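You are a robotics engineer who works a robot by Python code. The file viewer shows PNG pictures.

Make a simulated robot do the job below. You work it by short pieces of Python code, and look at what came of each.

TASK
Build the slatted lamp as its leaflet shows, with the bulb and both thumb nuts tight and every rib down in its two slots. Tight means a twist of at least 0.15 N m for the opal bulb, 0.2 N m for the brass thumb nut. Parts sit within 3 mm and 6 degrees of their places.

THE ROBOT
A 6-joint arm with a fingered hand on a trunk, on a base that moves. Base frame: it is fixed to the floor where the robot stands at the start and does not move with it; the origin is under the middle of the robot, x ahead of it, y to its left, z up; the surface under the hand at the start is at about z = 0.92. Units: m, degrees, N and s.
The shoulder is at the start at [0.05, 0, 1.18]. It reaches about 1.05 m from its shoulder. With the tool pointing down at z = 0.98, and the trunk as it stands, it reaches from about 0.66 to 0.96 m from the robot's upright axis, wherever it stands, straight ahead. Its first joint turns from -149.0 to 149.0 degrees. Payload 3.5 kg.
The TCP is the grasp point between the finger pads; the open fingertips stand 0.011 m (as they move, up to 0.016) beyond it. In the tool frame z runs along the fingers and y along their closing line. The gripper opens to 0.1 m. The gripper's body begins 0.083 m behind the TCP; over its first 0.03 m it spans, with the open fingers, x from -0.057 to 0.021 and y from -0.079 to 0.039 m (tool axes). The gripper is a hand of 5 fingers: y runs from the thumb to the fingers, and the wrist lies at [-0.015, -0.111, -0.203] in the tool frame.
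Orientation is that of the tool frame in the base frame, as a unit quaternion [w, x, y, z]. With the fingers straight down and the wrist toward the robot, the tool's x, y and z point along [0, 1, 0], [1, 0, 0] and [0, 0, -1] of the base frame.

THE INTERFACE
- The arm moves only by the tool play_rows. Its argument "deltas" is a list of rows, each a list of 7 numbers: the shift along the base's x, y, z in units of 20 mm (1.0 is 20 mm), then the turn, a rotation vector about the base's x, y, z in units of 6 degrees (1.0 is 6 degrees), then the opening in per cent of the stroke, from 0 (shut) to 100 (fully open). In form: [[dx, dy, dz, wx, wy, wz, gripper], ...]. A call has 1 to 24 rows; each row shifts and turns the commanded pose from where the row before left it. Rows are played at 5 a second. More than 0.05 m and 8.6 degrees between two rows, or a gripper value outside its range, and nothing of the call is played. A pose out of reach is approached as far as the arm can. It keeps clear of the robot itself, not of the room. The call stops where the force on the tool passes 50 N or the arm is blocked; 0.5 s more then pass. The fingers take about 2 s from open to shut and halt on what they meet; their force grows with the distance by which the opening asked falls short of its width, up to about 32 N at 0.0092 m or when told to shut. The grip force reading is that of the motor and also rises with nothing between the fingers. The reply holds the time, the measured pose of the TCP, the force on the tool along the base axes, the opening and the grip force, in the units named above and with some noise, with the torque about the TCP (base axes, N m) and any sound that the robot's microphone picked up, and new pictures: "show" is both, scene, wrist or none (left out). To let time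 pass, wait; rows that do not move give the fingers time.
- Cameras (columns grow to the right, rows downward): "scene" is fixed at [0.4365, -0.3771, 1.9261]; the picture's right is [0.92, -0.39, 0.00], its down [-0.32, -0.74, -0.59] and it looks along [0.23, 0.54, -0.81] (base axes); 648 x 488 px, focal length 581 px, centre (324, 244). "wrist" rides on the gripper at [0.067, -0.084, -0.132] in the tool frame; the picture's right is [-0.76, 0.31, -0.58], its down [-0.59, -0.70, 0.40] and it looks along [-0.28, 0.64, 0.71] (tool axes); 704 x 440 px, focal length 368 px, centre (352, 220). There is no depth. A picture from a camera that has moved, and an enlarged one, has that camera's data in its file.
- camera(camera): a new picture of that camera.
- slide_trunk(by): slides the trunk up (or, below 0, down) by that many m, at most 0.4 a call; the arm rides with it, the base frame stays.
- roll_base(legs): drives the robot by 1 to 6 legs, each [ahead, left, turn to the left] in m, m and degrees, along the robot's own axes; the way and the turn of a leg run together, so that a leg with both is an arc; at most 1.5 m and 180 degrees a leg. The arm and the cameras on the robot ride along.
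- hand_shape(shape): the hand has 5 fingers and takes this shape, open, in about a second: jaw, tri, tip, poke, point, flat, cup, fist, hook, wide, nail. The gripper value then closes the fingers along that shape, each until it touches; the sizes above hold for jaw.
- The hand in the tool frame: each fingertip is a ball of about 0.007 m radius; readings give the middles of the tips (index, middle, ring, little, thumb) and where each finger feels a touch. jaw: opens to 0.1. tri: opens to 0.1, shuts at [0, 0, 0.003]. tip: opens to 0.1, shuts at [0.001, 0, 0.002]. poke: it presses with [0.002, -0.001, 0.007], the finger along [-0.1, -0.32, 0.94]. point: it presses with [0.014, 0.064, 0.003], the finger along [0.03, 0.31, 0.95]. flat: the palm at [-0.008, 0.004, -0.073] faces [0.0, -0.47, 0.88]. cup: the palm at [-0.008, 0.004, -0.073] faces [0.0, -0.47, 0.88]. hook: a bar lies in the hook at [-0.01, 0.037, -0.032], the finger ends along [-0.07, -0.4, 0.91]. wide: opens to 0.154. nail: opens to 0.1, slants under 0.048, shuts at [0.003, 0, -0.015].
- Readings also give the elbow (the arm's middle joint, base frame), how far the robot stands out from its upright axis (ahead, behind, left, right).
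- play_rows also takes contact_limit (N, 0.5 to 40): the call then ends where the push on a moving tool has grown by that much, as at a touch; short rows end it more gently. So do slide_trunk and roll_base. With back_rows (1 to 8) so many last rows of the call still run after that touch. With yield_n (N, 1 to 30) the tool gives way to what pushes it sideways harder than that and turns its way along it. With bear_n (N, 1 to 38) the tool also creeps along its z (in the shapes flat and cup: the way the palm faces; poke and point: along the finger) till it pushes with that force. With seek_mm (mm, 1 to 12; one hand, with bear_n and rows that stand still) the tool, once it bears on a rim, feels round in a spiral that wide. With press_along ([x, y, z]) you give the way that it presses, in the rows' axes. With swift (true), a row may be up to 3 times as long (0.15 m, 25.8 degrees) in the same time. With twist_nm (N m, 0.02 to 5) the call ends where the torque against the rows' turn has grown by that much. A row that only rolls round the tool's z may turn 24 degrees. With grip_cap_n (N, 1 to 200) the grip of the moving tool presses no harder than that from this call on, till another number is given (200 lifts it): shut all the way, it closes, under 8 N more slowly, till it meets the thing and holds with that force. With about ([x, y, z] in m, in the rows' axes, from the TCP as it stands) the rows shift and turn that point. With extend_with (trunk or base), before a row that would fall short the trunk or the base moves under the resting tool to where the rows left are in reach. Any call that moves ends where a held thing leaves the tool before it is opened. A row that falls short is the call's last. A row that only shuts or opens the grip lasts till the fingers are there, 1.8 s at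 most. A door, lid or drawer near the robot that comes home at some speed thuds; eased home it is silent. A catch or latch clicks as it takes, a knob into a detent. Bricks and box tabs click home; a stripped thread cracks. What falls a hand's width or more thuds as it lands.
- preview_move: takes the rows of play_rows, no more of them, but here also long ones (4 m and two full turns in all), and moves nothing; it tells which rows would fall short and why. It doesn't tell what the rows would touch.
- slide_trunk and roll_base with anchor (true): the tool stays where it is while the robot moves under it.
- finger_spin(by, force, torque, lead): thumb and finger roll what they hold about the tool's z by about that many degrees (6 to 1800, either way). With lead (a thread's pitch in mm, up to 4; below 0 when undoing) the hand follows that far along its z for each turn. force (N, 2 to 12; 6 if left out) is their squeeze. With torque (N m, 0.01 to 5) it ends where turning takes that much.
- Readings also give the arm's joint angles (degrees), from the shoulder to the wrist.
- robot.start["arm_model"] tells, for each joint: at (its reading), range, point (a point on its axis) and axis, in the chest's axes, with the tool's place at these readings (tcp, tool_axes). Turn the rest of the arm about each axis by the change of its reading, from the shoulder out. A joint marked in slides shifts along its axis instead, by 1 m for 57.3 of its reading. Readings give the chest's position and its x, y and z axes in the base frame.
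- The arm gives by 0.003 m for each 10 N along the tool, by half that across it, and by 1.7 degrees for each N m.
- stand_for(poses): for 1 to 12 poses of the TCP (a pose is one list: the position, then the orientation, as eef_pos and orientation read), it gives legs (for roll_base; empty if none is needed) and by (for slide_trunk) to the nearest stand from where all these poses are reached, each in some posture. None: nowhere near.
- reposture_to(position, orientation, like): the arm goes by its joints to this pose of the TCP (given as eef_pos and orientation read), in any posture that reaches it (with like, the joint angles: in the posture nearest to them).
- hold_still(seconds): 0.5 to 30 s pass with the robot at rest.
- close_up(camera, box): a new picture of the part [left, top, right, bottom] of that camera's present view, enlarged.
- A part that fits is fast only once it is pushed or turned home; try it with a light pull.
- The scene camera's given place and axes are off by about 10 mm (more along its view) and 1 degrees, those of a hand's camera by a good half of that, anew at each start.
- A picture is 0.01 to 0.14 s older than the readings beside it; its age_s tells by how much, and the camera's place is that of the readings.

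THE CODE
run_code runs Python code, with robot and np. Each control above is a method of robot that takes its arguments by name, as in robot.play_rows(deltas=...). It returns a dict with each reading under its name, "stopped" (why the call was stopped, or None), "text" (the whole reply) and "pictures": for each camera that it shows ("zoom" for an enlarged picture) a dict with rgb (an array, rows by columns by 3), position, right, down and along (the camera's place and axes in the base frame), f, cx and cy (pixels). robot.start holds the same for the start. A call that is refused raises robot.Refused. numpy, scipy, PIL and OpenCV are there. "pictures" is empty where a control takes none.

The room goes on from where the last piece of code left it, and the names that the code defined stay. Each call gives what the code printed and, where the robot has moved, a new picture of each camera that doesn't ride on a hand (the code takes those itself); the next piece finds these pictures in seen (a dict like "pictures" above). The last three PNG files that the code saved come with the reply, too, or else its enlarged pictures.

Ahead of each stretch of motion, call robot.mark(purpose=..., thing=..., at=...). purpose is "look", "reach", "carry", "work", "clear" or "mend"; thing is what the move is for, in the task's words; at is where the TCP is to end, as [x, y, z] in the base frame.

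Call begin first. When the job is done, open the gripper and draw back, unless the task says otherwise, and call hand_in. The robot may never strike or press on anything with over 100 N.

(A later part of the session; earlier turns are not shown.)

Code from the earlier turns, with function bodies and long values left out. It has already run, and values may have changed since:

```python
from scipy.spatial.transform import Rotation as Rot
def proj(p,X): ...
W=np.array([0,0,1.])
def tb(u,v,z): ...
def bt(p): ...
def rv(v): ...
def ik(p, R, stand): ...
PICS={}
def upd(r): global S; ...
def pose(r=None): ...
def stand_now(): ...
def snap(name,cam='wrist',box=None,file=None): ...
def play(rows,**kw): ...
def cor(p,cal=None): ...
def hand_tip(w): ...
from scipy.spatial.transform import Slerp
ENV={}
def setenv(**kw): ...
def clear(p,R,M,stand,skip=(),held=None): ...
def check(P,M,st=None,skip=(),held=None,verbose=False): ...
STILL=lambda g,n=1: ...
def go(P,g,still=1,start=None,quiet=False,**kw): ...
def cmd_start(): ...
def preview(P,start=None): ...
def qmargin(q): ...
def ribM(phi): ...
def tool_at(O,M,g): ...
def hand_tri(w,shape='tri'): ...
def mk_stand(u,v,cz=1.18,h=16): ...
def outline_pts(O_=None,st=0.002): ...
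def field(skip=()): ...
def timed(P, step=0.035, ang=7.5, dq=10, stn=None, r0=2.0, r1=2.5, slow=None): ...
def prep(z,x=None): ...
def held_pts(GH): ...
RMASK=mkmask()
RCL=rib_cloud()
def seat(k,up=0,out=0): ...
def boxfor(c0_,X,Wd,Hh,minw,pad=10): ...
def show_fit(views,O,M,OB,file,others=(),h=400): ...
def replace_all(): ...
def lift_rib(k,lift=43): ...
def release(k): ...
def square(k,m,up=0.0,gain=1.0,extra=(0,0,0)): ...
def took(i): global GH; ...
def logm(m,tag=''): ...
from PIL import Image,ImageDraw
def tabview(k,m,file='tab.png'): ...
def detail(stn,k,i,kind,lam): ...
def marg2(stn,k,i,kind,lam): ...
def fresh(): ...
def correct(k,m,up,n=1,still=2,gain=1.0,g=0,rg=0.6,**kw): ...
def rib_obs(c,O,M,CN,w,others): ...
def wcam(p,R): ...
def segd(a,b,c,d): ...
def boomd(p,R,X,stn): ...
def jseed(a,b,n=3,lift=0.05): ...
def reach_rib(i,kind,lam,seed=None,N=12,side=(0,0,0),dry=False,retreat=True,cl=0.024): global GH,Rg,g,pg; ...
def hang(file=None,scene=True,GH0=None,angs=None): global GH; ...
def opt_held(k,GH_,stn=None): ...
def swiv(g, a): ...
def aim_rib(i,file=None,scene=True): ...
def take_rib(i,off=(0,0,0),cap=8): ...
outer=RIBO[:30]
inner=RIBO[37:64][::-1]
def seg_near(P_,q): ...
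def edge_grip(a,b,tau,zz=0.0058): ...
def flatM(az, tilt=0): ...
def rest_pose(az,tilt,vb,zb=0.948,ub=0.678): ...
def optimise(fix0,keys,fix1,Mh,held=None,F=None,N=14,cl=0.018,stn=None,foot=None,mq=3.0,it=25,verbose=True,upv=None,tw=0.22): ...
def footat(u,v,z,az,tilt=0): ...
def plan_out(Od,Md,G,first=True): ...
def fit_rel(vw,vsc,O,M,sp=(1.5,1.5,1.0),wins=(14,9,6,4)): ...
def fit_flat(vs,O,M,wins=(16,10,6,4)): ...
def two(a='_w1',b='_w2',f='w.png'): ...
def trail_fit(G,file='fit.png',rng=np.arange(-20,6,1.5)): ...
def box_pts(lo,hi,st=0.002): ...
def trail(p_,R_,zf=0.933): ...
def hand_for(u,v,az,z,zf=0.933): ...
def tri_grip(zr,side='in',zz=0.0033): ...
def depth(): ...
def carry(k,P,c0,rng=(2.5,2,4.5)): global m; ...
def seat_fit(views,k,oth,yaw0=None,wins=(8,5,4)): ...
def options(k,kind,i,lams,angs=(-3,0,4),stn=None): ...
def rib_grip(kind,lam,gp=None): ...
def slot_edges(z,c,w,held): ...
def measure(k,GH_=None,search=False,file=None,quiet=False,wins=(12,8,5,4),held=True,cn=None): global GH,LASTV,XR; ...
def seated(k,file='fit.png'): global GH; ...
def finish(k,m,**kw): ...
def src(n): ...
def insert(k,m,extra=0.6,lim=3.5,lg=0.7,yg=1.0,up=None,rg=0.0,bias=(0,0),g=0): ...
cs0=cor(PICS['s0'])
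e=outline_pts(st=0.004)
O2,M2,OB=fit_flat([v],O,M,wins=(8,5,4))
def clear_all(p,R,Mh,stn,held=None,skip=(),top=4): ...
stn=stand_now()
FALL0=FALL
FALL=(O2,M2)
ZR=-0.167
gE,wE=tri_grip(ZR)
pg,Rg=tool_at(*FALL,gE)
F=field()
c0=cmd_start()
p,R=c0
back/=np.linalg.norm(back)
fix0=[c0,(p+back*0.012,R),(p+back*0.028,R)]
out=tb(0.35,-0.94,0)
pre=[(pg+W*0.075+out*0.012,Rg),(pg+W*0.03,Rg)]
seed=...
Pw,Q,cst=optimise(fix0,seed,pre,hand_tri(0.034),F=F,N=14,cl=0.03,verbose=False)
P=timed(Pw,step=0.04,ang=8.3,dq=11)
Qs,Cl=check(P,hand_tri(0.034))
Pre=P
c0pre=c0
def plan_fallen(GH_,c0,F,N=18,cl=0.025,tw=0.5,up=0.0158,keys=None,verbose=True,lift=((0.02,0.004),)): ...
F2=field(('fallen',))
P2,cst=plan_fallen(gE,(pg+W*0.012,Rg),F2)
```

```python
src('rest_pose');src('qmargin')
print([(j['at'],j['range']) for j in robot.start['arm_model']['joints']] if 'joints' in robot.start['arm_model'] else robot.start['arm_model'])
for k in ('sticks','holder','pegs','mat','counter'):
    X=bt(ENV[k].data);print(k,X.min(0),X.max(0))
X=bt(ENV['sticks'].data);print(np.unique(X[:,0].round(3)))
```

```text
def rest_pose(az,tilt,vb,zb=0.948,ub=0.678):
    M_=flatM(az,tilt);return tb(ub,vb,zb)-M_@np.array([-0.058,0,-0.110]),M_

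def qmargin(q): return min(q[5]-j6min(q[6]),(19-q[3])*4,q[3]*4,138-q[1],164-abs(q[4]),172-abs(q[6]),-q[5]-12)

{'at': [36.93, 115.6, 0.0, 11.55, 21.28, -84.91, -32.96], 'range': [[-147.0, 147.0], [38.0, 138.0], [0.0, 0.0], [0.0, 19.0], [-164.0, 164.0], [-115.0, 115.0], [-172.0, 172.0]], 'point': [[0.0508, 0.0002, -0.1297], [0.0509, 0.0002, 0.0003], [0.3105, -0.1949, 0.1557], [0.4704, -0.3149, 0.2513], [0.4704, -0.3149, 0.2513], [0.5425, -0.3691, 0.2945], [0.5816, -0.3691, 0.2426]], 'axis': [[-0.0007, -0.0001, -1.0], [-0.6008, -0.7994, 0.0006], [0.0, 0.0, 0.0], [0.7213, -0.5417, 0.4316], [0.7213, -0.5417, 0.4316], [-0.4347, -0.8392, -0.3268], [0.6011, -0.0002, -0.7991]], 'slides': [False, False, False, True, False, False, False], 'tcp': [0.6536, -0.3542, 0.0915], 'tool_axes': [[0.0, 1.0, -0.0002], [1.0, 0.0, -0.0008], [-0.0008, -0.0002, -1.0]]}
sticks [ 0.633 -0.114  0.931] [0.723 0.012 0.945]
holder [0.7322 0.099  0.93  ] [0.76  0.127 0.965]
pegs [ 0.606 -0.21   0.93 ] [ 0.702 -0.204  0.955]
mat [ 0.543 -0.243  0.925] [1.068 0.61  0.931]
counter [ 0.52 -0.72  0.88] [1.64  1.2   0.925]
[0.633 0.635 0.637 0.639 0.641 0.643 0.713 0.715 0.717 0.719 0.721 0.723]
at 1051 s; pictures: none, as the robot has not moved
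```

```python
from scipy.spatial import ConvexHull
iz,ix=np.nonzero(RMASK);XZ=np.c_[ix/2000-0.1,iz/2000-0.24][::7];COM=XZ.mean(0);print('com',COM,len(XZ)*7/4)
def rest_ok(az,ub,vb,zr=ZR):
    O,M=rest_pose(az,0,vb,0.9472,ub);X=bt(O+np.c_[XZ[:,0],0*XZ[:,0],XZ[:,1]]@M.T);c=bt(O+M@np.array([COM[0],0,COM[1]]))[:2]
    on=((abs(X[:,0]-0.638)<0.005)|(abs(X[:,0]-0.718)<0.005))&(X[:,1]>-0.112)&(X[:,1]<0.010)
    if on.sum()<5: return None
    h=ConvexHull(X[on,:2]);mg=-(h.equations[:,:2]@c+h.equations[:,2]).max()
    g_,w=tri_grip(zr);p,R=tool_at(O,M,g_);cl=clear(p,R,hand_tri(w+0.008),stand_now(),('mat','counter','fallen'));q=ik(p,R,stand_now())[0]
    return round(mg*1000,1),int(cl[0]*1000),cl[1],q.round(0),round(qmargin(q))
for az in (235,255,270,285,305):
    for ub in (0.668,0.678,0.688):
        print(az,ub,rest_ok(az,ub,-0.045))
```

```text
com [-0.0506 -0.1098] 6777.75
235 0.668 (np.float64(-0.3), -5, 'sticks', array([ -13.,   84.,    0.,    5.,  -33., -102.,  116.]), 13)
235 0.678 (np.float64(1.4), -5, 'sticks', array([ -13.,   84.,    0.,    6.,  -33., -101.,  116.]), 14)
235 0.688 (np.float64(0.5), 2, 'sticks', array([ -12.,   85.,    0.,    6.,  -33., -101.,  115.]), 14)
255 0.668 (np.float64(-3.2), -4, 'sticks', array([-16.,  84.,   0.,   4., -36., -91., 102.]), 15)
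255 0.678 (np.float64(-3.7), 2, 'sticks', array([-15.,  84.,   0.,   4., -36., -91., 101.]), 17)
255 0.688 (np.float64(-2.8), 11, 'sticks', array([-14.,  84.,   0.,   5., -36., -91., 101.]), 19)
270 0.668 (np.float64(-3.8), -4, 'sticks', array([-17.,  84.,   0.,   3., -37., -83.,  91.]), 11)
270 0.678 (np.float64(-4.1), 0, 'sticks', array([-16.,  84.,   0.,   3., -37., -83.,  90.]), 13)
270 0.688 (np.float64(-3.6), 8, 'sticks', array([-16.,  84.,   0.,   4., -37., -82.,  90.]), 15)
285 0.668 (np.float64(-2.0), -4, 'sticks', array([-17.,  84.,   0.,   2., -37., -74.,  79.]), 6)
285 0.678 (np.float64(-3.2), -4, 'sticks', array([-17.,  84.,   0.,   2., -36., -74.,  79.]), 8)
285 0.688 (np.float64(-3.6), 1, 'sticks', array([-16.,  84.,   0.,   3., -36., -74.,  78.]), 10)
305 0.668 (np.float64(0.4), 5, 'sticks', array([-17.,  83.,   0.,  -0., -32., -62.,  62.]), 0)
305 0.678 (np.float64(3.8), -1, 'sticks', array([-17.,  83.,   0.,   0., -32., -62.,  61.]), 1)
305 0.688 (np.float64(-1.2), -4, 'sticks', array([-16.,  84.,   0.,   1., -32., -62.,  61.]), 3)
at 1051 s; pictures: none, as the robot has not moved
```

```python
robot.mark(purpose='mend',thing='rib',at=list(map(float,pg)))
P=Pre;r=go(P,[14]*3+[20,26,31]+[31]*(len(P)-6),still=2,start=c0pre);print(np.array(S['fingertips'])[[0,1,4]]*1000)
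cw=cor(snap('_w'));O,M=FALL;Xr=O+np.c_[e[:,0],0*e[:,0],e[:,1]]@M.T
im=Image.fromarray(np.asarray(PICS['_w']['rgb'])).resize((1408,880));dr=ImageDraw.Draw(im)
for FF,col in ((FALL,(0,255,255)),(FALL0,(255,0,255))):
    for q in proj(cw,FF[0]+np.c_[e[:,0],-0.002+0*e[:,0],e[:,1]]@FF[1].T)*2: dr.ellipse([q[0]-1,q[1]-1,q[0]+1,q[1]+1],fill=col)
im.save('z.png')
```

```text
t 1055.1 stop None at [0.822  0.2303 0.9704] err mm [1.1 1.2 0.4] deg [ 0.09  0.08 -0.03] F [ 0.1 -0.3 -0.3] w 0.0321 gf 0.1
[[  9.6  21.9   4.2]
 [ -8.2  22.4   3. ]
 [ -0.1 -23.3   3.3]]
at 1055 s; pictures: scene, z.png
```

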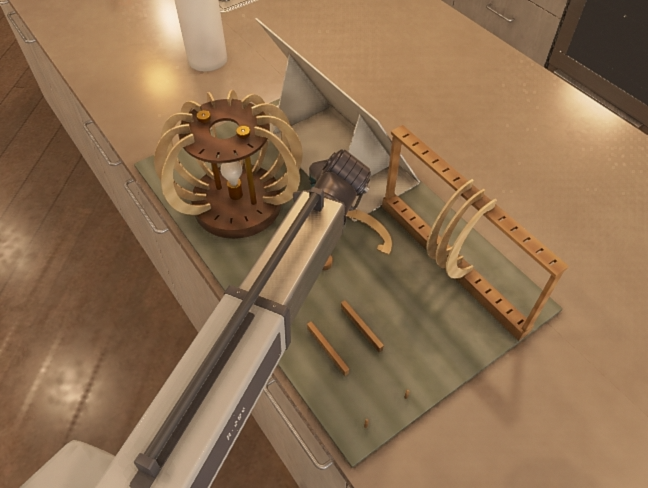

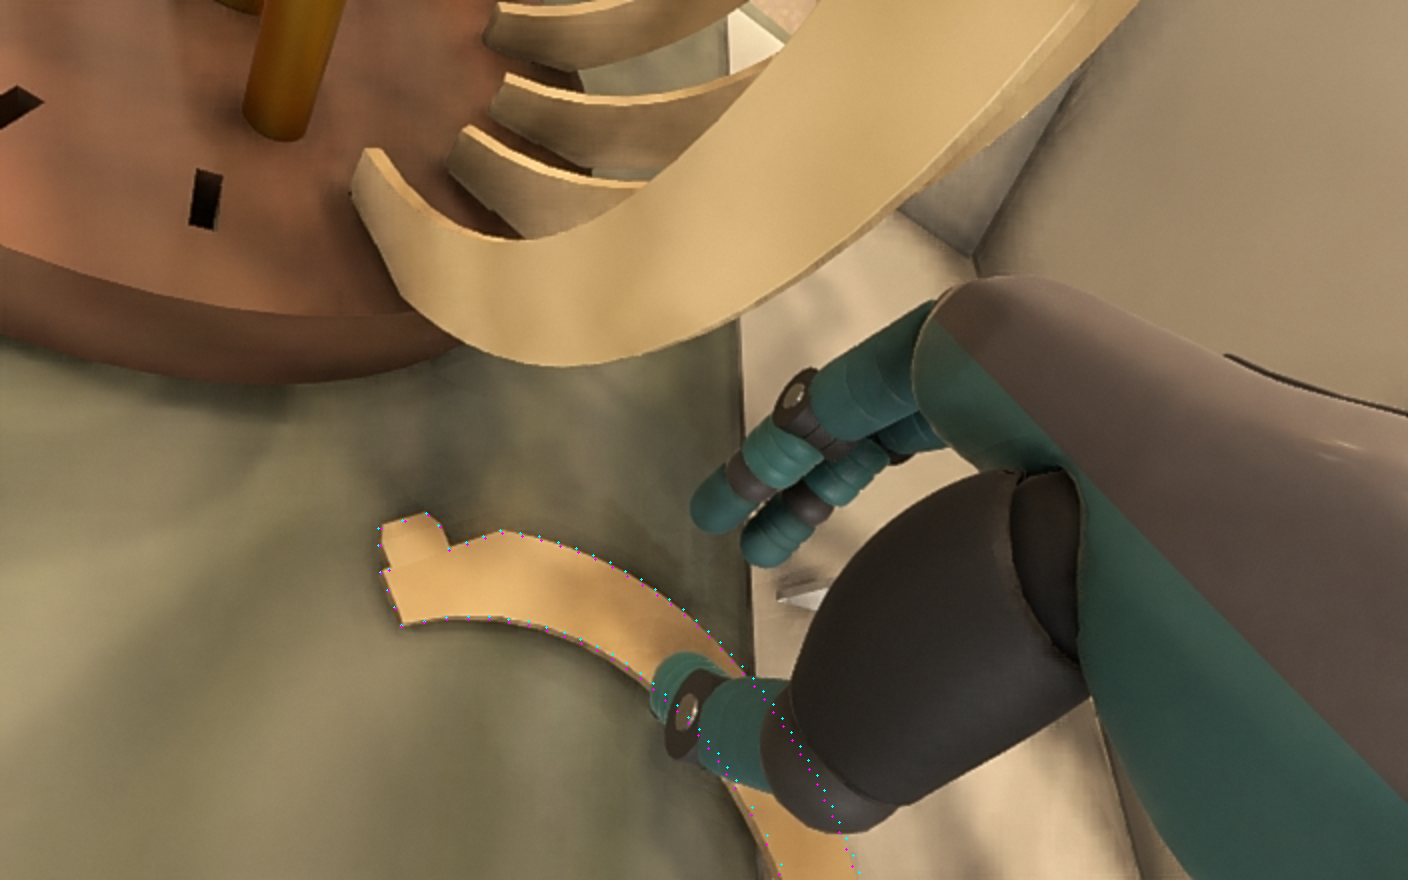

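```python
O,M=FALL;lo=e[:,1]<-0.15
vw=[prep(snap('_w1',box=boxfor(cw,Xr[lo],704,440,160,14)))]
O3,M3,OB=fit_flat(vw,O,M,wins=(10,6,4));show_fit(vw,O3,M3,OB,'fit.png')
pg3,Rg3=tool_at(O3,M3,gE);print(bt(pg3),bt(pg),bt(Rg3.T).round(3))
```

```text
flat fit [-3.2 -1.6 -1.2] 1.21 [64]
[0.8213 0.2286 0.9405] [0.8209 0.2291 0.9405] [[-0.935  0.355 -0.017]
 [ 0.354  0.934  0.042]
 [ 0.031  0.033 -0.999]]
at 1055 s; pictures: fit.png
```

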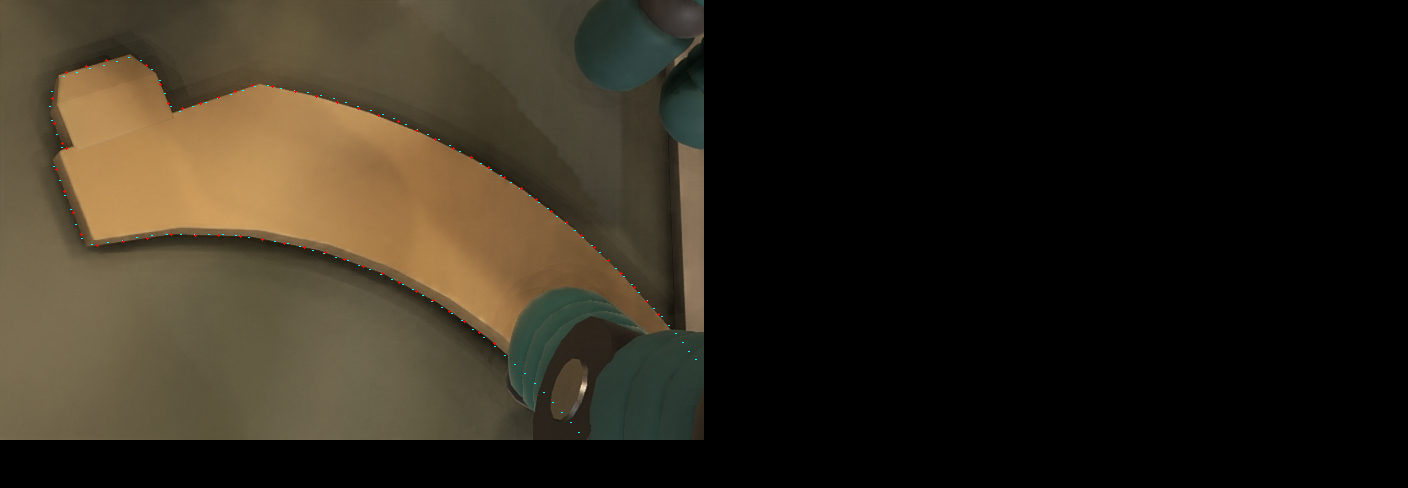

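```python
yv=Rg3[:,1].copy();yv[2]=0;yv/=np.linalg.norm(yv);yv=yv*np.cos(0.025)+W*np.sin(0.025);xv=np.cross(yv,-W);xv/=np.linalg.norm(xv);Rp=np.stack([xv,yv,np.cross(xv,yv)],1);print(bt(Rp.T).round(3))
pp=pg3.copy();c0=cmd_start();res=pose()[0]-c0[0];pp[:2]-=res[:2]*0.4
P=[(np.r_[pp[:2],z],Rp) for z in (0.962,0.955,0.950,0.946,0.943,0.940,0.9375,0.935)]
r=go(P,31,still=0,start=c0,contact_limit=5);print(np.array(S['fingertips'])[[0,1,4]]*1000,[l for l in r['text'].split('\n') if l.startswith('touch')])
def tipsW(): p,R=pose();return bt(p+np.array(S['fingertips'])[[0,1,4]]@R.T)
print(tipsW())
def tipview(O,M,file='z.png',hw=112,ys=(-0.002,)):
    cw=cor(snap('_w'));p,R=pose();uv=proj(cw,p+R@np.array([0,0,0.003]));hh=hw*5//8
    z=snap('_t',box=[int(uv[0]-hw),int(uv[1]-hh),int(uv[0]+hw),int(uv[1]+hh)]);c=cor(z);im=Image.fromarray(np.asarray(z['rgb'])).resize((1408,880));dr=ImageDraw.Draw(im)
    for t in np.array(S['fingertips'])[[0,1,4]]:
        X=p+R@t;q=proj(c,X)*2;rr=2*c['f']*0.007/((X-c['position'])@c['along']);dr.ellipse([q[0]-rr,q[1]-rr,q[0]+rr,q[1]+rr],outline=(255,255,0));dr.ellipse([q[0]-2,q[1]-2,q[0]+2,q[1]+2],fill=(255,255,0))
    e=outline_pts(st=0.002)
    for y in ys:
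        for q in proj(c,O+np.c_[e[:,0],y+0*e[:,0],e[:,1]]@M.T)*2: dr.ellipse([q[0]-1,q[1]-1,q[0]+1,q[1]+1],fill=(0,255,255))
    im.save(file)
tipview(O3,M3)
```

```text
[[-0.935  0.355  0.   ]
 [ 0.354  0.935  0.025]
 [ 0.009  0.023 -1.   ]]
t 1057.4 stop stopped in row 8: the force on the tool changed by as much as was asked; the commanded pose now lies on the row's line, as far along as the tool got at [0.8191 0.2299 0.9429] err mm [-1.9  1.8  7.9] deg [ 0.02 -0.14  0.19] F [0.6 1.2 2.9] w 0.0321 gf 0.1
[[  9.6  21.9   4.2]
 [ -8.2  22.4   3. ]
 [ -0.1 -23.3   3.3]] ['touch: [-, -, -, -, [0.0037, -0.0251, 0.0115]]']
[[0.8178 0.2539 0.9393]
 [0.8347 0.2481 0.9405]
 [0.811  0.2081 0.939 ]]
at 1057 s; pictures: scene, z.png
```

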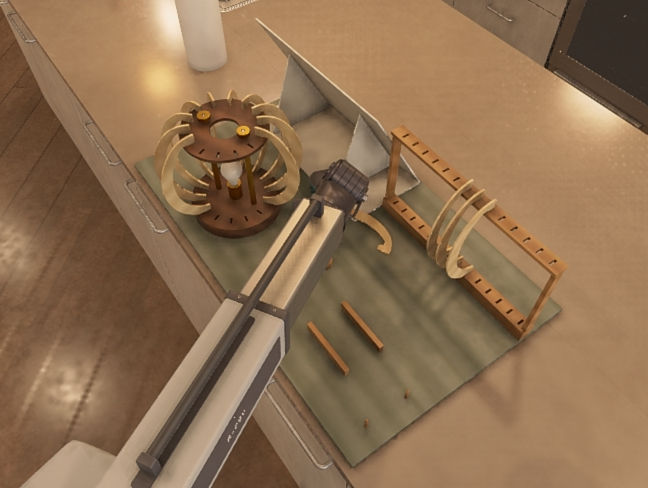

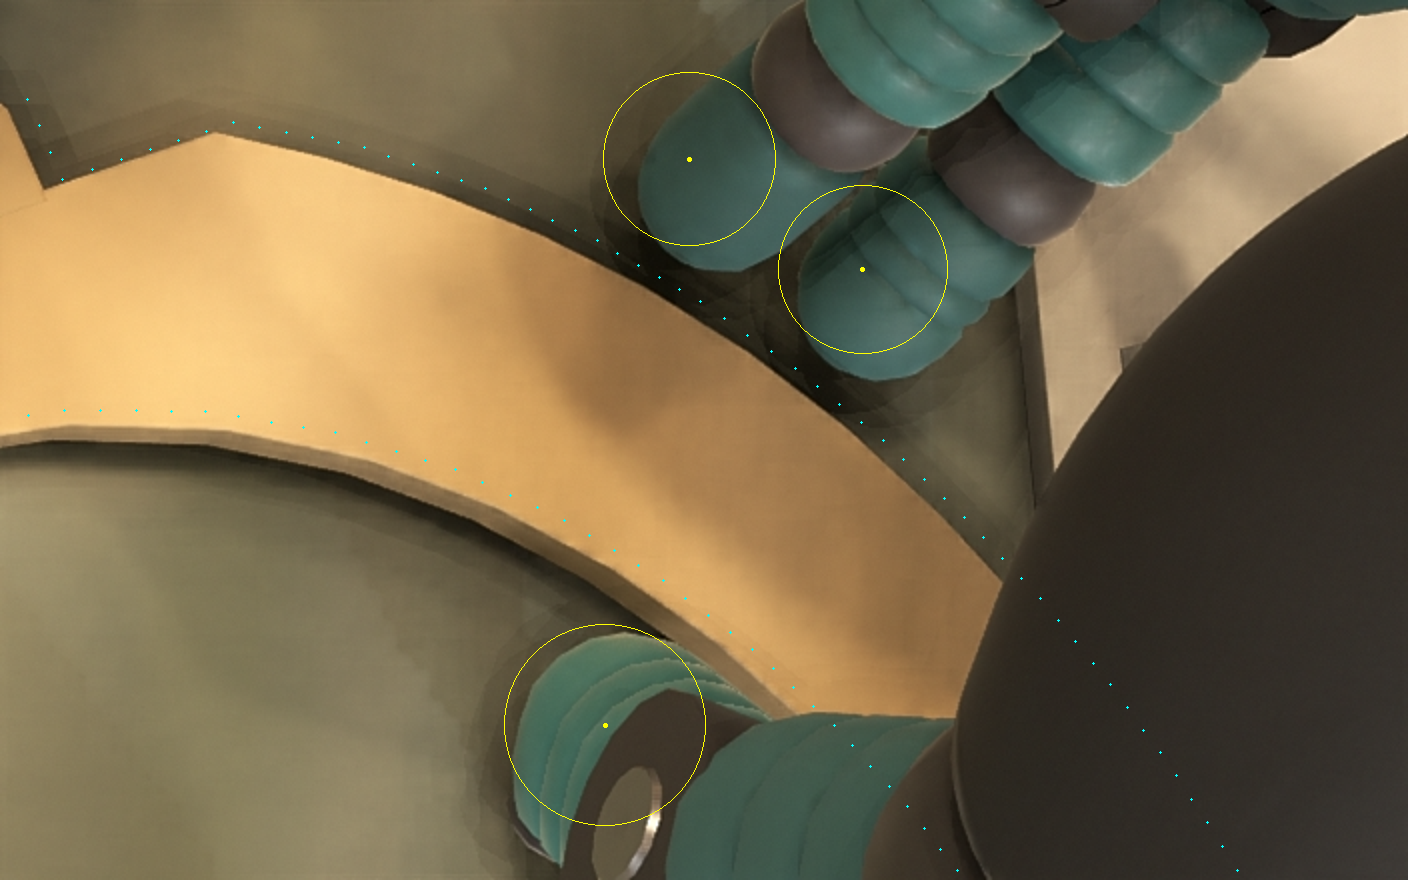

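```python
p,R=pose();th=p+R@np.array([0,-0.023,0.011]);ax=R[:,0];dR=rv(ax*2.3)
print('finger z change',(dR@(R@np.array([0,0.045,-0.007]))-R@np.array([0,0.045,-0.007]))[2])
sg=1 if (dR@(R@np.array([0,0.045,0])))[2]<(R@np.array([0,0.045,0]))[2] else -1
dR=rv(ax*2.3*sg);d=th+dR@(p-th)-p;d[2]-=0.0003;print(sg,bt(d)*1000)
r=play([list(map(float,np.r_[d/0.02/2,ax*2.3*sg/6/2,g_]))for g_ in (27,24)]+STILL(24,1),grip_cap_n=7)
def tch(): return [l for l in S['text'].split('\n') if l.startswith('touch')]
print(bt(pose()[0]),S['contact_force'],S['grip_force'],np.array(S['fingertips'])[[0,1,4]]*1000,tch())
tipview(O3,M3)
```

```text
finger z change -0.001804525862470853
1 [ 0.159   0.418  -1.2205]
[0.8208 0.2275 0.942 ] [0.7, -1.0, 2.2] 3.2 [[  8.4  18.6   3.4]
 [ -8.9  17.9   2.6]
 [  1.4 -13.4   1.5]] ['touch: [[0.008, 0.0118, 0.0064], [-0.0093, 0.0134, 0.0066], -, -, [0.0005, -0.0098, 0.0061]]']
at 1058 s; pictures: scene, z.png
```

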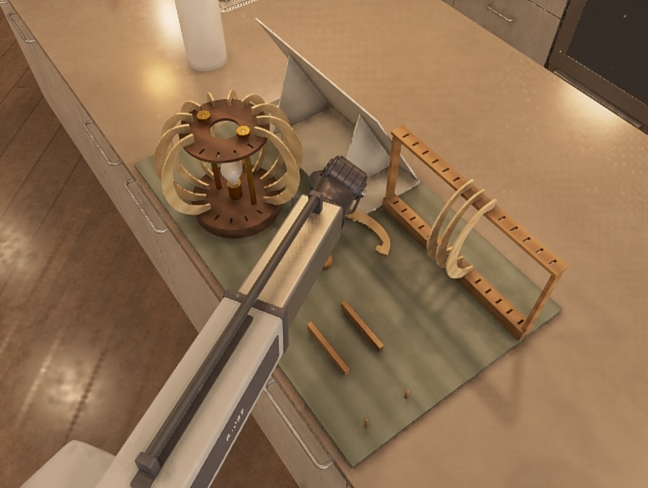

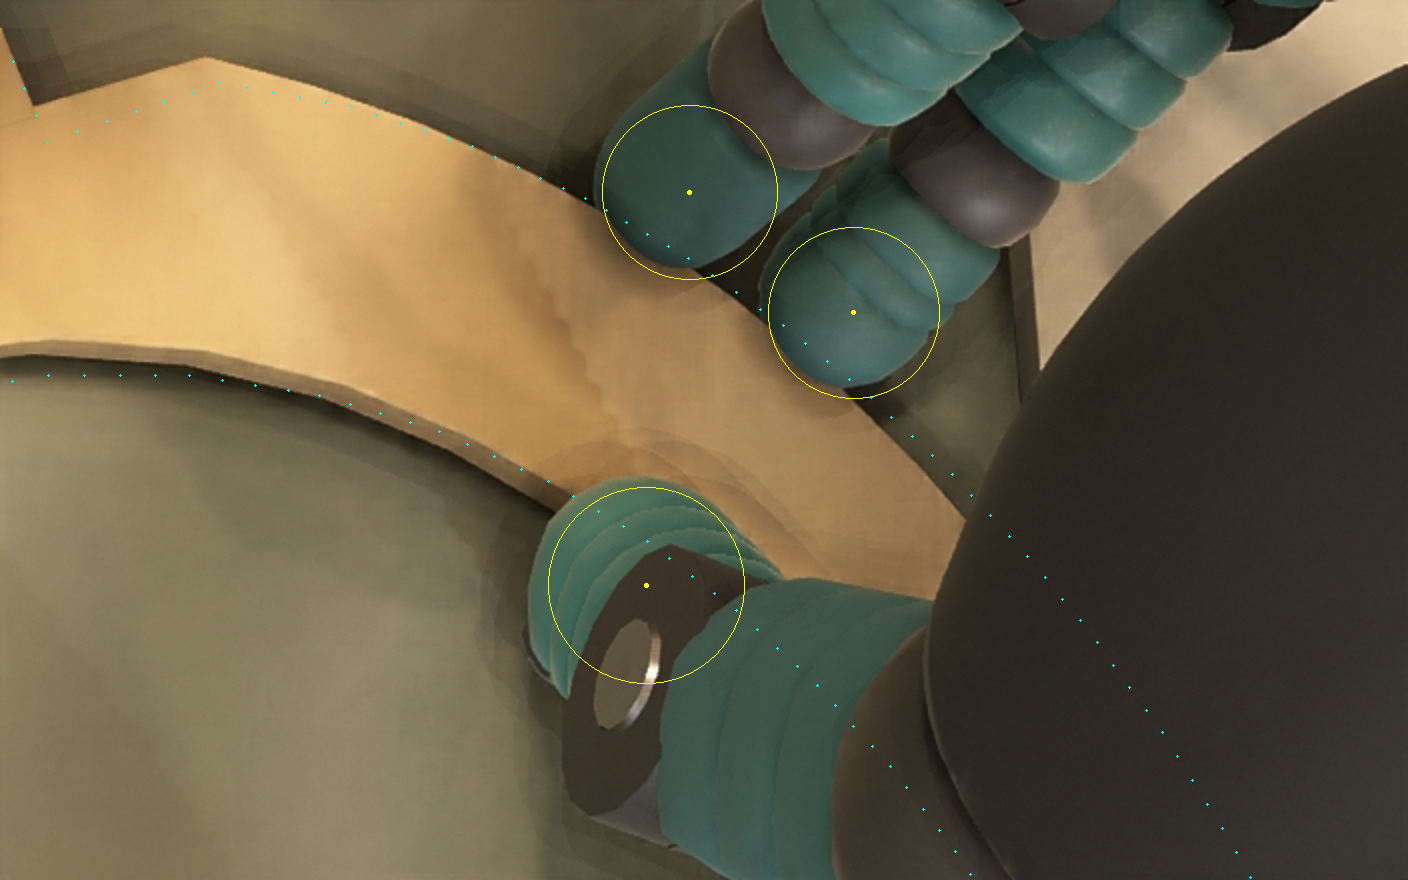

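```python
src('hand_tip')
def nail_grip(zr,side='in',zz=0.006):
    s_=np.r_[0,np.cumsum(np.linalg.norm(np.diff(inner,axis=0),axis=1))];sc=np.interp(-zr,-inner[:,1],s_);b=np.array([np.interp(sc,s_,inner[:,0]),np.interp(sc,s_,inner[:,1])]);a=seg_near(outer,b)
    return (edge_grip(b,a,0,zz) if side=='in' else edge_grip(a,b,0,zz)),np.linalg.norm(a-b)
stn=stand_now()
for zr in (-0.10,-0.11,-0.12,-0.13,-0.14,-0.15):
    g_,w=nail_grip(zr);p,R=tool_at(O3,M3,g_);ey=g_[1][:,1][[0,2]];c=COM-g_[0][[0,2]];print(zr,round(w*1000,1),'com off axis',round(float(ey[0]*c[1]-ey[1]*c[0])*1000,1),'pick',clear_all(p+W*0.008,R,hand_tip(0.04),stn,skip=('fallen','mat','counter')),round(qmargin(ik(p,R,stn)[0])))
    for k in (7,8):
      for side in ('in','out'):
        g_,w=nail_grip(zr,side);p,R=tool_at(*seat(k),g_);o=[]
        for st_ in (stn,mk_stand(0.165,-0.36,1.209,16),mk_stand(0.165,-0.26,1.12,16)):
            q=ik(p,R,st_)[0];o.append(round(qmargin(q)))
        print('    seat',k,side,clear_all(p,R,hand_tip(0.03),stn,skip=('fallen',),top=2),ik(p,R,stn)[0].round(0),o)
```

```text
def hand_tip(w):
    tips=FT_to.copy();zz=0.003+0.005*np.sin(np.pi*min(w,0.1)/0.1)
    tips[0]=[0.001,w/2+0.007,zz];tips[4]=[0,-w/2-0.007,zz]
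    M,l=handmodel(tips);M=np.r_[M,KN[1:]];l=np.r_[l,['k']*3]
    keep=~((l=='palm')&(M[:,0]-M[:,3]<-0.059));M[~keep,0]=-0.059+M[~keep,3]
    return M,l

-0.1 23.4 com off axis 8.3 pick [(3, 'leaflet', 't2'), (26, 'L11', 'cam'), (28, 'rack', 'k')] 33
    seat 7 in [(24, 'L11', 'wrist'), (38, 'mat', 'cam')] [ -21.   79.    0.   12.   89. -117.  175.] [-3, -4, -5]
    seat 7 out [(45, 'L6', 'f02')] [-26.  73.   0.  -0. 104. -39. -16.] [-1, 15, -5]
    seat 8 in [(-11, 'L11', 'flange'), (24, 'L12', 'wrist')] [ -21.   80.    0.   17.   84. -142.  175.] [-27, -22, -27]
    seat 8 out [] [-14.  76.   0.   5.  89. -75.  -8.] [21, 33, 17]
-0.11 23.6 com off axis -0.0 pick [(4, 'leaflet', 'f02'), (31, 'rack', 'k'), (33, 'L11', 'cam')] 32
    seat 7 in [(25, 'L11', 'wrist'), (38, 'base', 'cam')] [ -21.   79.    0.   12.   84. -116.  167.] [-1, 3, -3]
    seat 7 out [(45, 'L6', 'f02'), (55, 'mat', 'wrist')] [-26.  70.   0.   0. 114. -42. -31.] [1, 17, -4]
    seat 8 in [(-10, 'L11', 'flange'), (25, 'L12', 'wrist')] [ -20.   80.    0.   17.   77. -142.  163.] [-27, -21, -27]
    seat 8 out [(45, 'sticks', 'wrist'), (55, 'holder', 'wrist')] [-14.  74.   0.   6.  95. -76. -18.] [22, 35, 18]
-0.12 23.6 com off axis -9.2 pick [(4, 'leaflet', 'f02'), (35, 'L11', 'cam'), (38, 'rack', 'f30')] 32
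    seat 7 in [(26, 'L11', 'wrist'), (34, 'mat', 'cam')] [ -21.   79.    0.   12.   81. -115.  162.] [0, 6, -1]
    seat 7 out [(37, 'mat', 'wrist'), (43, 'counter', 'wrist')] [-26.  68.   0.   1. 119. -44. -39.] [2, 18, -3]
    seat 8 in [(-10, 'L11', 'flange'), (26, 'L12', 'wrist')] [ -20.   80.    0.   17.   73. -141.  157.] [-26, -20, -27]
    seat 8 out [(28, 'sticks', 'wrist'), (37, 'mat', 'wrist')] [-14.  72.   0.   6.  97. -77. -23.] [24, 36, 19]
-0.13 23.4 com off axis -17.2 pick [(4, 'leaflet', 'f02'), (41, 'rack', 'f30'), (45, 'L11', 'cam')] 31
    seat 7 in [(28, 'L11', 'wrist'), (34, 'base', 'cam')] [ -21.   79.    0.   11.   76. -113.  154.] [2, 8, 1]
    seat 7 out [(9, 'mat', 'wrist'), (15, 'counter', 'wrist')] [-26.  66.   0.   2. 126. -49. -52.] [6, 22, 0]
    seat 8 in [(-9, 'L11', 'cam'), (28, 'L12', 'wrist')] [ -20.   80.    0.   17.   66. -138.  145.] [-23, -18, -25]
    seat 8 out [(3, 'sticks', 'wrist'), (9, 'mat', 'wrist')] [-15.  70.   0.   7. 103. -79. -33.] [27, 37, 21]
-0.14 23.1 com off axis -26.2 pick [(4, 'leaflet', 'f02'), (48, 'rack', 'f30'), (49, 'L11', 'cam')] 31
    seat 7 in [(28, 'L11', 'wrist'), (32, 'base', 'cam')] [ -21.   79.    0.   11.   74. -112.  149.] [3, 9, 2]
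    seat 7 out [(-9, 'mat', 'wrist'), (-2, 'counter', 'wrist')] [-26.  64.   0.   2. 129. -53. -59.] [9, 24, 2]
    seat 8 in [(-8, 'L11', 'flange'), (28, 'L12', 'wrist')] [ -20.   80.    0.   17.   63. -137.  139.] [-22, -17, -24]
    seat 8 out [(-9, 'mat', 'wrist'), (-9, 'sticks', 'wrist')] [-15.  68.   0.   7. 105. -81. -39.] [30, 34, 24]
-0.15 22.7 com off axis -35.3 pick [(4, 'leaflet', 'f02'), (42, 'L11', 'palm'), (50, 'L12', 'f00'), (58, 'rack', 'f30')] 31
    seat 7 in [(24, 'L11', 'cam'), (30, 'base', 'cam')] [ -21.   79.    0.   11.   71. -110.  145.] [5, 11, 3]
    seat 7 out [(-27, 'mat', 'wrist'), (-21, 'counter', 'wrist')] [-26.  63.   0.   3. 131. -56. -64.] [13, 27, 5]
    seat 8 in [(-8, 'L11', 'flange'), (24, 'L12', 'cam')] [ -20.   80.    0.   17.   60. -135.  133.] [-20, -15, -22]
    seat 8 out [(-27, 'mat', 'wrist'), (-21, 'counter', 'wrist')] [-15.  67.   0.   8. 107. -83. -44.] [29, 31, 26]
at 1058 s; pictures: none, as the robot has not moved
```

```python
dsh=M3[:,0].copy();dsh[2]=0;dsh*=0.017/np.linalg.norm(dsh);O4=O3+dsh;print(bt(dsh))
gN,wN=nail_grip(-0.113);pN,RN=tool_at(O4,M3,gN);print(bt(pN),bt(RN.T).round(2))
for dz,di in ((0.03,0),(0.04,0),(0.04,0.015),(0.055,0.0),(0.055,0.015),(0.07,0.015)):
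    q_=pN+W*dz-RN[:,1]*di;print(dz,di,clear_all(q_,RN,hand_tip(0.1),stn,skip=('fallen','mat','counter')),clear_all(q_,RN,hand_tri(0.1),stn,skip=('fallen','mat','counter'),top=2))
p,R=pose();print(clear_all(p+dsh,R,hand_tri(0.034),stn,skip=('fallen','mat','counter')),clear_all(p+dsh+W*0.02,R,hand_tri(0.034),stn,skip=('fallen','mat','counter')))
```

```text
[-0.0142 -0.0093  0.    ]
[0.8557 0.1791 0.9434] [[-0.56  0.83  0.01]
 [ 0.83  0.56  0.04]
 [ 0.03  0.03 -1.  ]]
0.03 0 [(32, 'leaflet', 'f02'), (48, 'L11', 'cam'), (50, 'holder', 't2'), (51, 'rack', 'f02')] [(29, 'leaflet', 'f02'), (42, 'rack', 'f12')]
0.04 0 [(35, 'leaflet', 'f02'), (49, 'L11', 'cam'), (51, 'holder', 't2'), (52, 'rack', 'f30')] [(29, 'leaflet', 'f02'), (45, 'rack', 'f12')]
0.04 0.015 [(37, 'holder', 't2'), (41, 'leaflet', 'f02'), (57, 'rack', 'f02')] [(37, 'holder', 't2'), (38, 'leaflet', 'f02')]
0.055 0.0 [(35, 'leaflet', 'f02'), (52, 'L11', 'cam'), (52, 'rack', 'f30'), (56, 'holder', 't2')] [(29, 'leaflet', 'f02'), (46, 'rack', 'f10')]
0.055 0.015 [(43, 'holder', 't2'), (43, 'leaflet', 'f02')] [(38, 'leaflet', 'f02'), (43, 'holder', 't2')]
0.07 0.015 [(43, 'leaflet', 'f02'), (53, 'holder', 't2')] [(39, 'leaflet', 'f02'), (51, 'rack', 'f11')]
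[(15, 'L11', 'palm'), (24, 'leaflet', 'f11'), (39, 'L12', 'f00'), (59, 'base', 'f00')] [(12, 'L11', 'palm'), (34, 'L12', 'f00'), (35, 'leaflet', 'f12')]
at 1058 s; pictures: none, as the robot has not moved
```

```python
robot.mark(purpose='mend',thing='rib',at=list(map(float,pose()[0]+dsh)))
r=play([list(map(float,np.r_[(dsh*f+W*dz)/0.02,0,0,0,24])) for f,dz in ((0.2,0.0003),(0.3,0),(0.3,0),(0.2,0))]+STILL(24,1),contact_limit=6)
print(r['stopped'],bt(pose()[0]),S['contact_force'],S['grip_force'],tch())
tipview(O4,M3)
```

```text
stopped in row 5: the held thing left the tool; the commanded pose is now the measured one [0.8064 0.2204 0.9418] [0.8, 0.7, 2.7] 0.1 ['touch: [-, [-0.0132, 0.0185, 0.0132], -, -, [0.0043, -0.0223, 0.0124]]']
at 1060 s; pictures: scene, z.png
```

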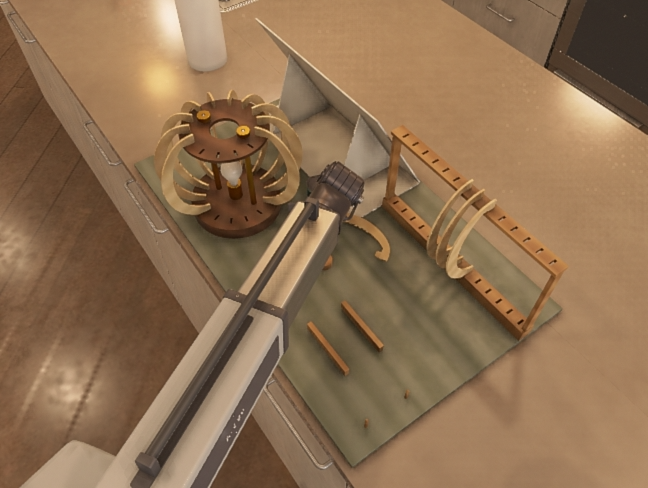

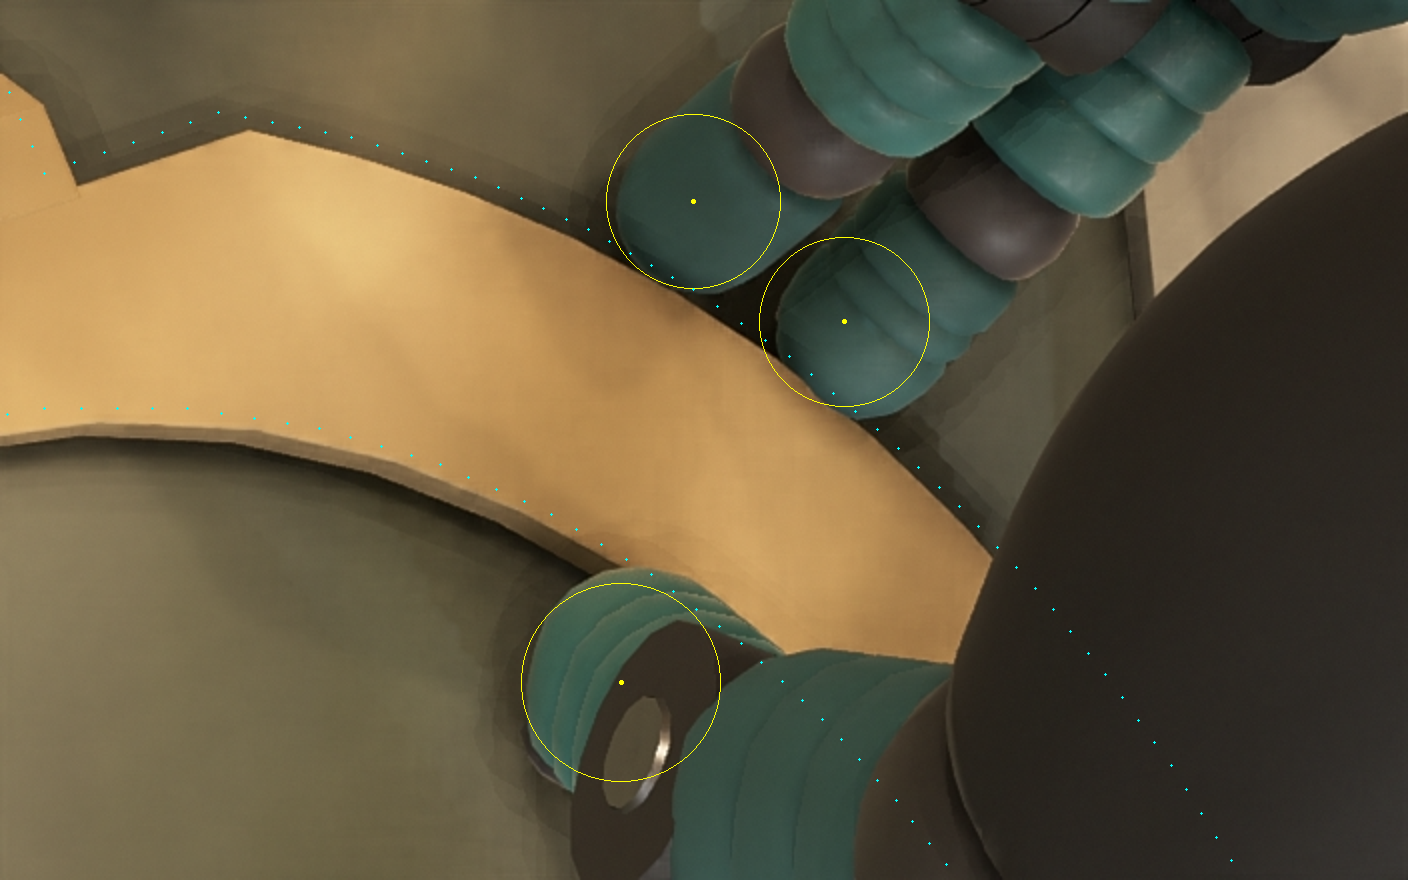

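```python
c0=cmd_start();p,R=c0
yv=RN[:,1].copy();yv[2]=0;yv/=np.linalg.norm(yv);xv=np.cross(yv,-W);RN0=np.stack([xv,yv,-W],1)
sl=Slerp([0,1],Rot.from_matrix([R,RN0]));tg=np.r_[(pN-yv*0.002)[:2],0.970]
P=[(p+W*0.004,R),(p+W*0.015+(tg-p)*np.array([0.08,0.08,0]),R)]+[(np.r_[(p+(tg-p)*f)[:2],z],sl(f).as_matrix()) for f,z in ((0.3,0.967),(0.6,0.971),(0.87,0.971),(1,0.970))]
print([clear(*P_,hand_tri(0.04),stn,('fallen','mat','counter')) for P_ in P])
robot.mark(purpose='mend',thing='rib',at=list(map(float,pN)))
r=go(P,[30,36,45,55,60,60],still=0,start=c0)
r=upd(robot.hand_shape(shape='nail'));print(r['time'],r['width'],np.array(S['fingertips'])*1000)
r=play(STILL(36,2));print(r['time'],r['width'],np.array(S['fingertips'])*1000)
tipview(O4,M3,hw=160)
```

```text
[(0.0143, 'L11', 'palm'), (0.0176, 'L11', 'palm'), (0.0259, 'leaflet', 'f12'), (0.026, 'leaflet', 'f12'), (0.0261, 'leaflet', 'f12'), (0.0251, 'leaflet', 'f12')]
Traceback (most recent call last):
  File "code411", line 8, in <module>
    r=go(P,[30,36,45,55,60,60],still=0,start=c0)
  File "code37", line 7, in go
    r=play(rows[i:i+24],**kw)
  File "code11", line 6, in play
    r=upd(robot.play_rows(deltas=rows,**kw));return r
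          ~~~~~~~~~~~~~~~^^^^^^^^^^^^^^^^^^
Refused: row 3 steps farther than a row can; nothing moved
at 1060 s; pictures: scene
```

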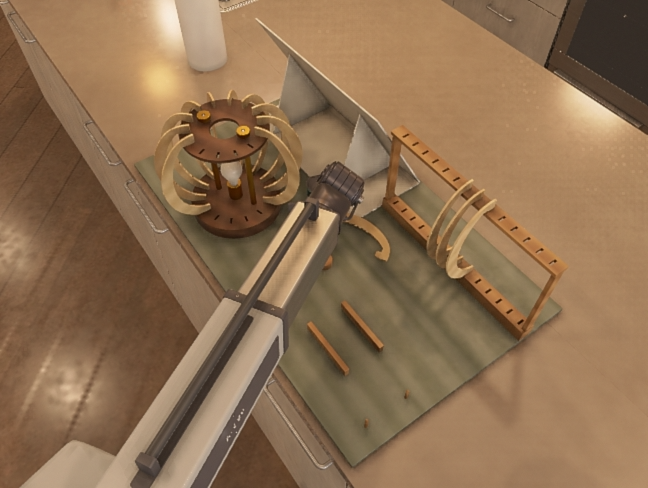

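```python
P=[(p+W*0.004,R),(p+W*0.015+(tg-p)*np.array([0.06,0.06,0]),sl(0.06).as_matrix())]+[(np.r_[(p+(tg-p)*f)[:2],z],sl(f).as_matrix()) for f,z in ((0.24,0.966),(0.46,0.970),(0.68,0.971),(0.88,0.971),(1,0.970))]
r=go(P,[30,36,45,55,60,60,60],still=0,start=c0)
r=upd(robot.hand_shape(shape='nail'));print(r['time'],r['width'],np.array(S['fingertips'])*1000)
r=play(STILL(36,2));print(r['time'],r['width'],np.array(S['fingertips'])*1000)
tipview(O4,M3,hw=160)
```

```text
t 1062.2 stop None at [0.853  0.1786 0.9714] err mm [-1.1  0.6  1.4] deg [-0.06 -0.09  0.17] F [-0.3 -0.4 -0.3] w 0.0595 gf 0.1
1063.1 0.0995 [[  1.5  54.7  -0.8]
 [ -9.6  -8.5 -26.2]
 [-23.1 -16.2 -40.9]
 [-32.1 -15.1 -48.8]
 [  0.9 -57.5   2.1]]
1065.0 0.036 [[  1.8  24.8 -14.1]
 [ -7.2 -12.1 -32.3]
 [-23.6 -17.1 -41.6]
 [-32.7 -14.8 -49.6]
 [  2.3 -24.8 -14.9]]
at 1065 s; pictures: scene, z.png
```

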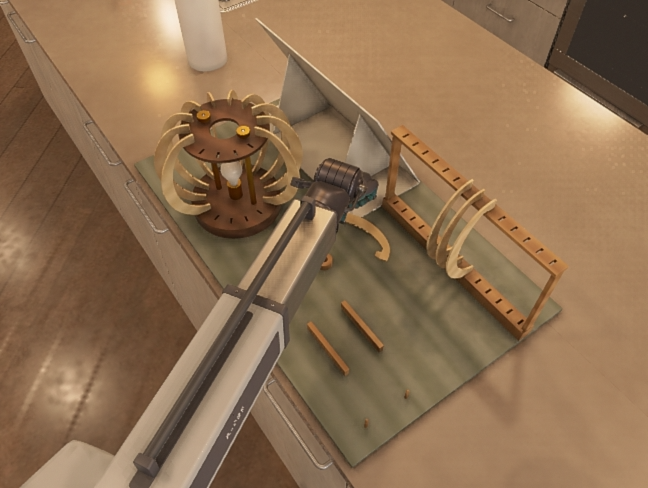

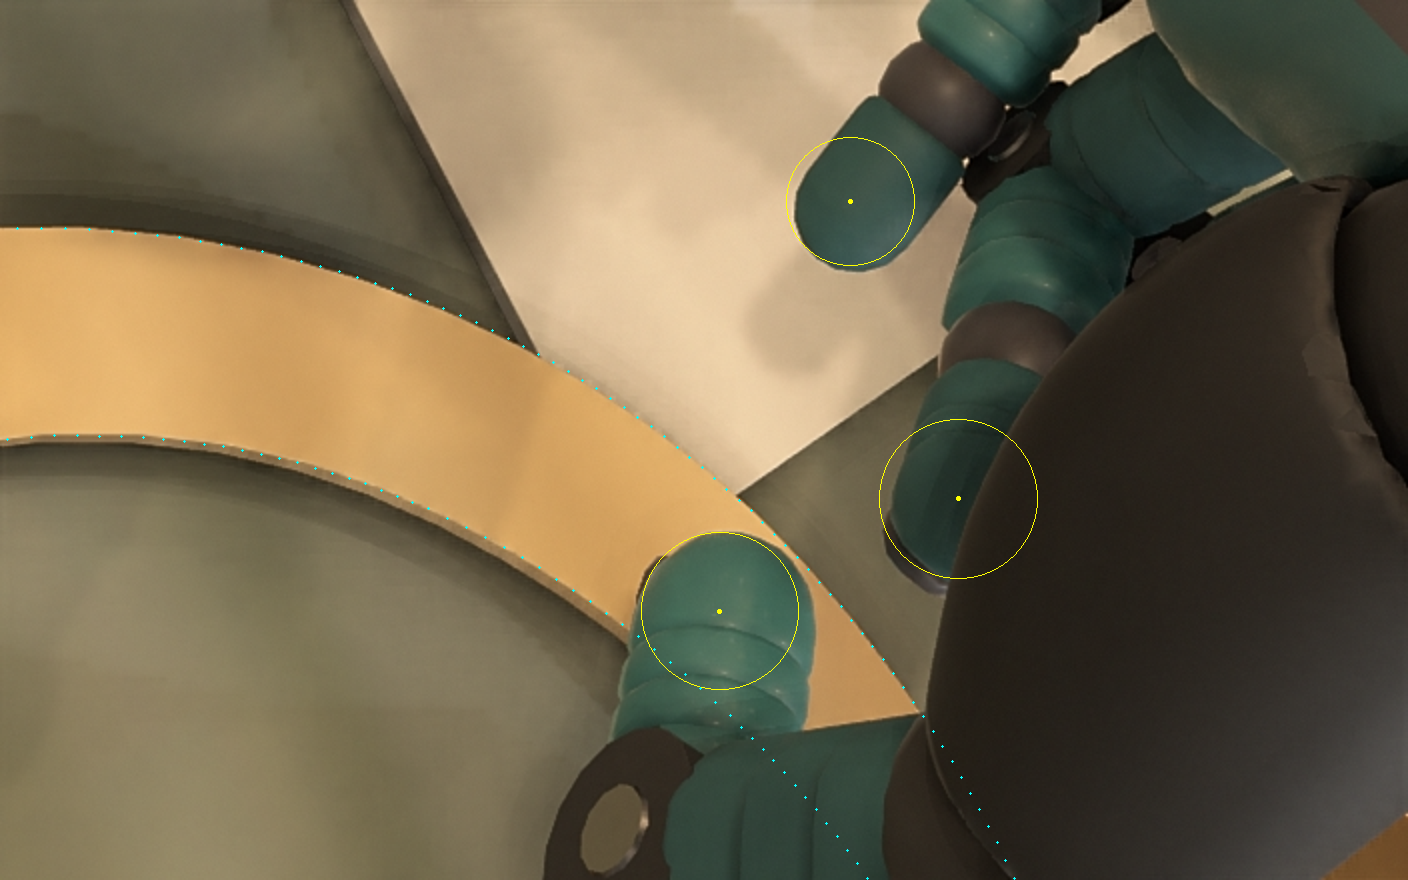

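```python
cw=cor(snap('_w'));
# rib lies lower than first thought: top face about z=0.936 at the lower arch
az=np.degrees(np.arctan2(*bt(-M3[:,0])[[1,0]]));M5=flatM(az,1.3);print(az,bt(M5.T).round(3));O5=O4.copy();O5[2]=0.9328
Xr=O5+np.c_[e[:,0],0*e[:,0],e[:,1]]@M5.T
vw=[prep(snap('_w1',box=boxfor(cw,Xr[e[:,1]<-0.06],704,440,160,14)))]
O5,M5,OB=fit_flat(vw,O5,M5,wins=(12,8,5,4));show_fit(vw,O5,M5,OB,'fit.png')
p,R=pose();ims=[]
for cam,t,hw in (('wrist',0,40),('wrist',4,40),('scene',0,20)):
    c=cw if cam=='wrist' else cs0;uv=proj(c,p+R@np.array(S['fingertips'][t]));hh=int(hw*0.7)
    ims.append(Image.fromarray(np.asarray(snap('_t',cam=cam,box=[int(uv[0]-hw),int(uv[1]-hh),int(uv[0]+hw),int(uv[1]+hh)])['rgb'])).resize((500,350)))
o=Image.new('RGB',(1500,350));[o.paste(im,(500*i,0)) for i,im in enumerate(ims)];o.save('z.png')
print((M5.T@(p-O5)*1000).round(1),(M5.T@R).round(3))
```

```text
33.25952893389786 [[-0.836 -0.548 -0.023]
 [ 0.019  0.012 -1.   ]
 [ 0.548 -0.836  0.   ]]
flat fit [ 0.4 -0.7 -0.8] 1.28 [113]
[ -70.8  -36.7 -115.8] [[ 0.029 -0.999  0.022]
 [ 0.001  0.022  1.   ]
 [-1.    -0.029  0.002]]
at 1065 s; pictures: fit.png, z.png
```

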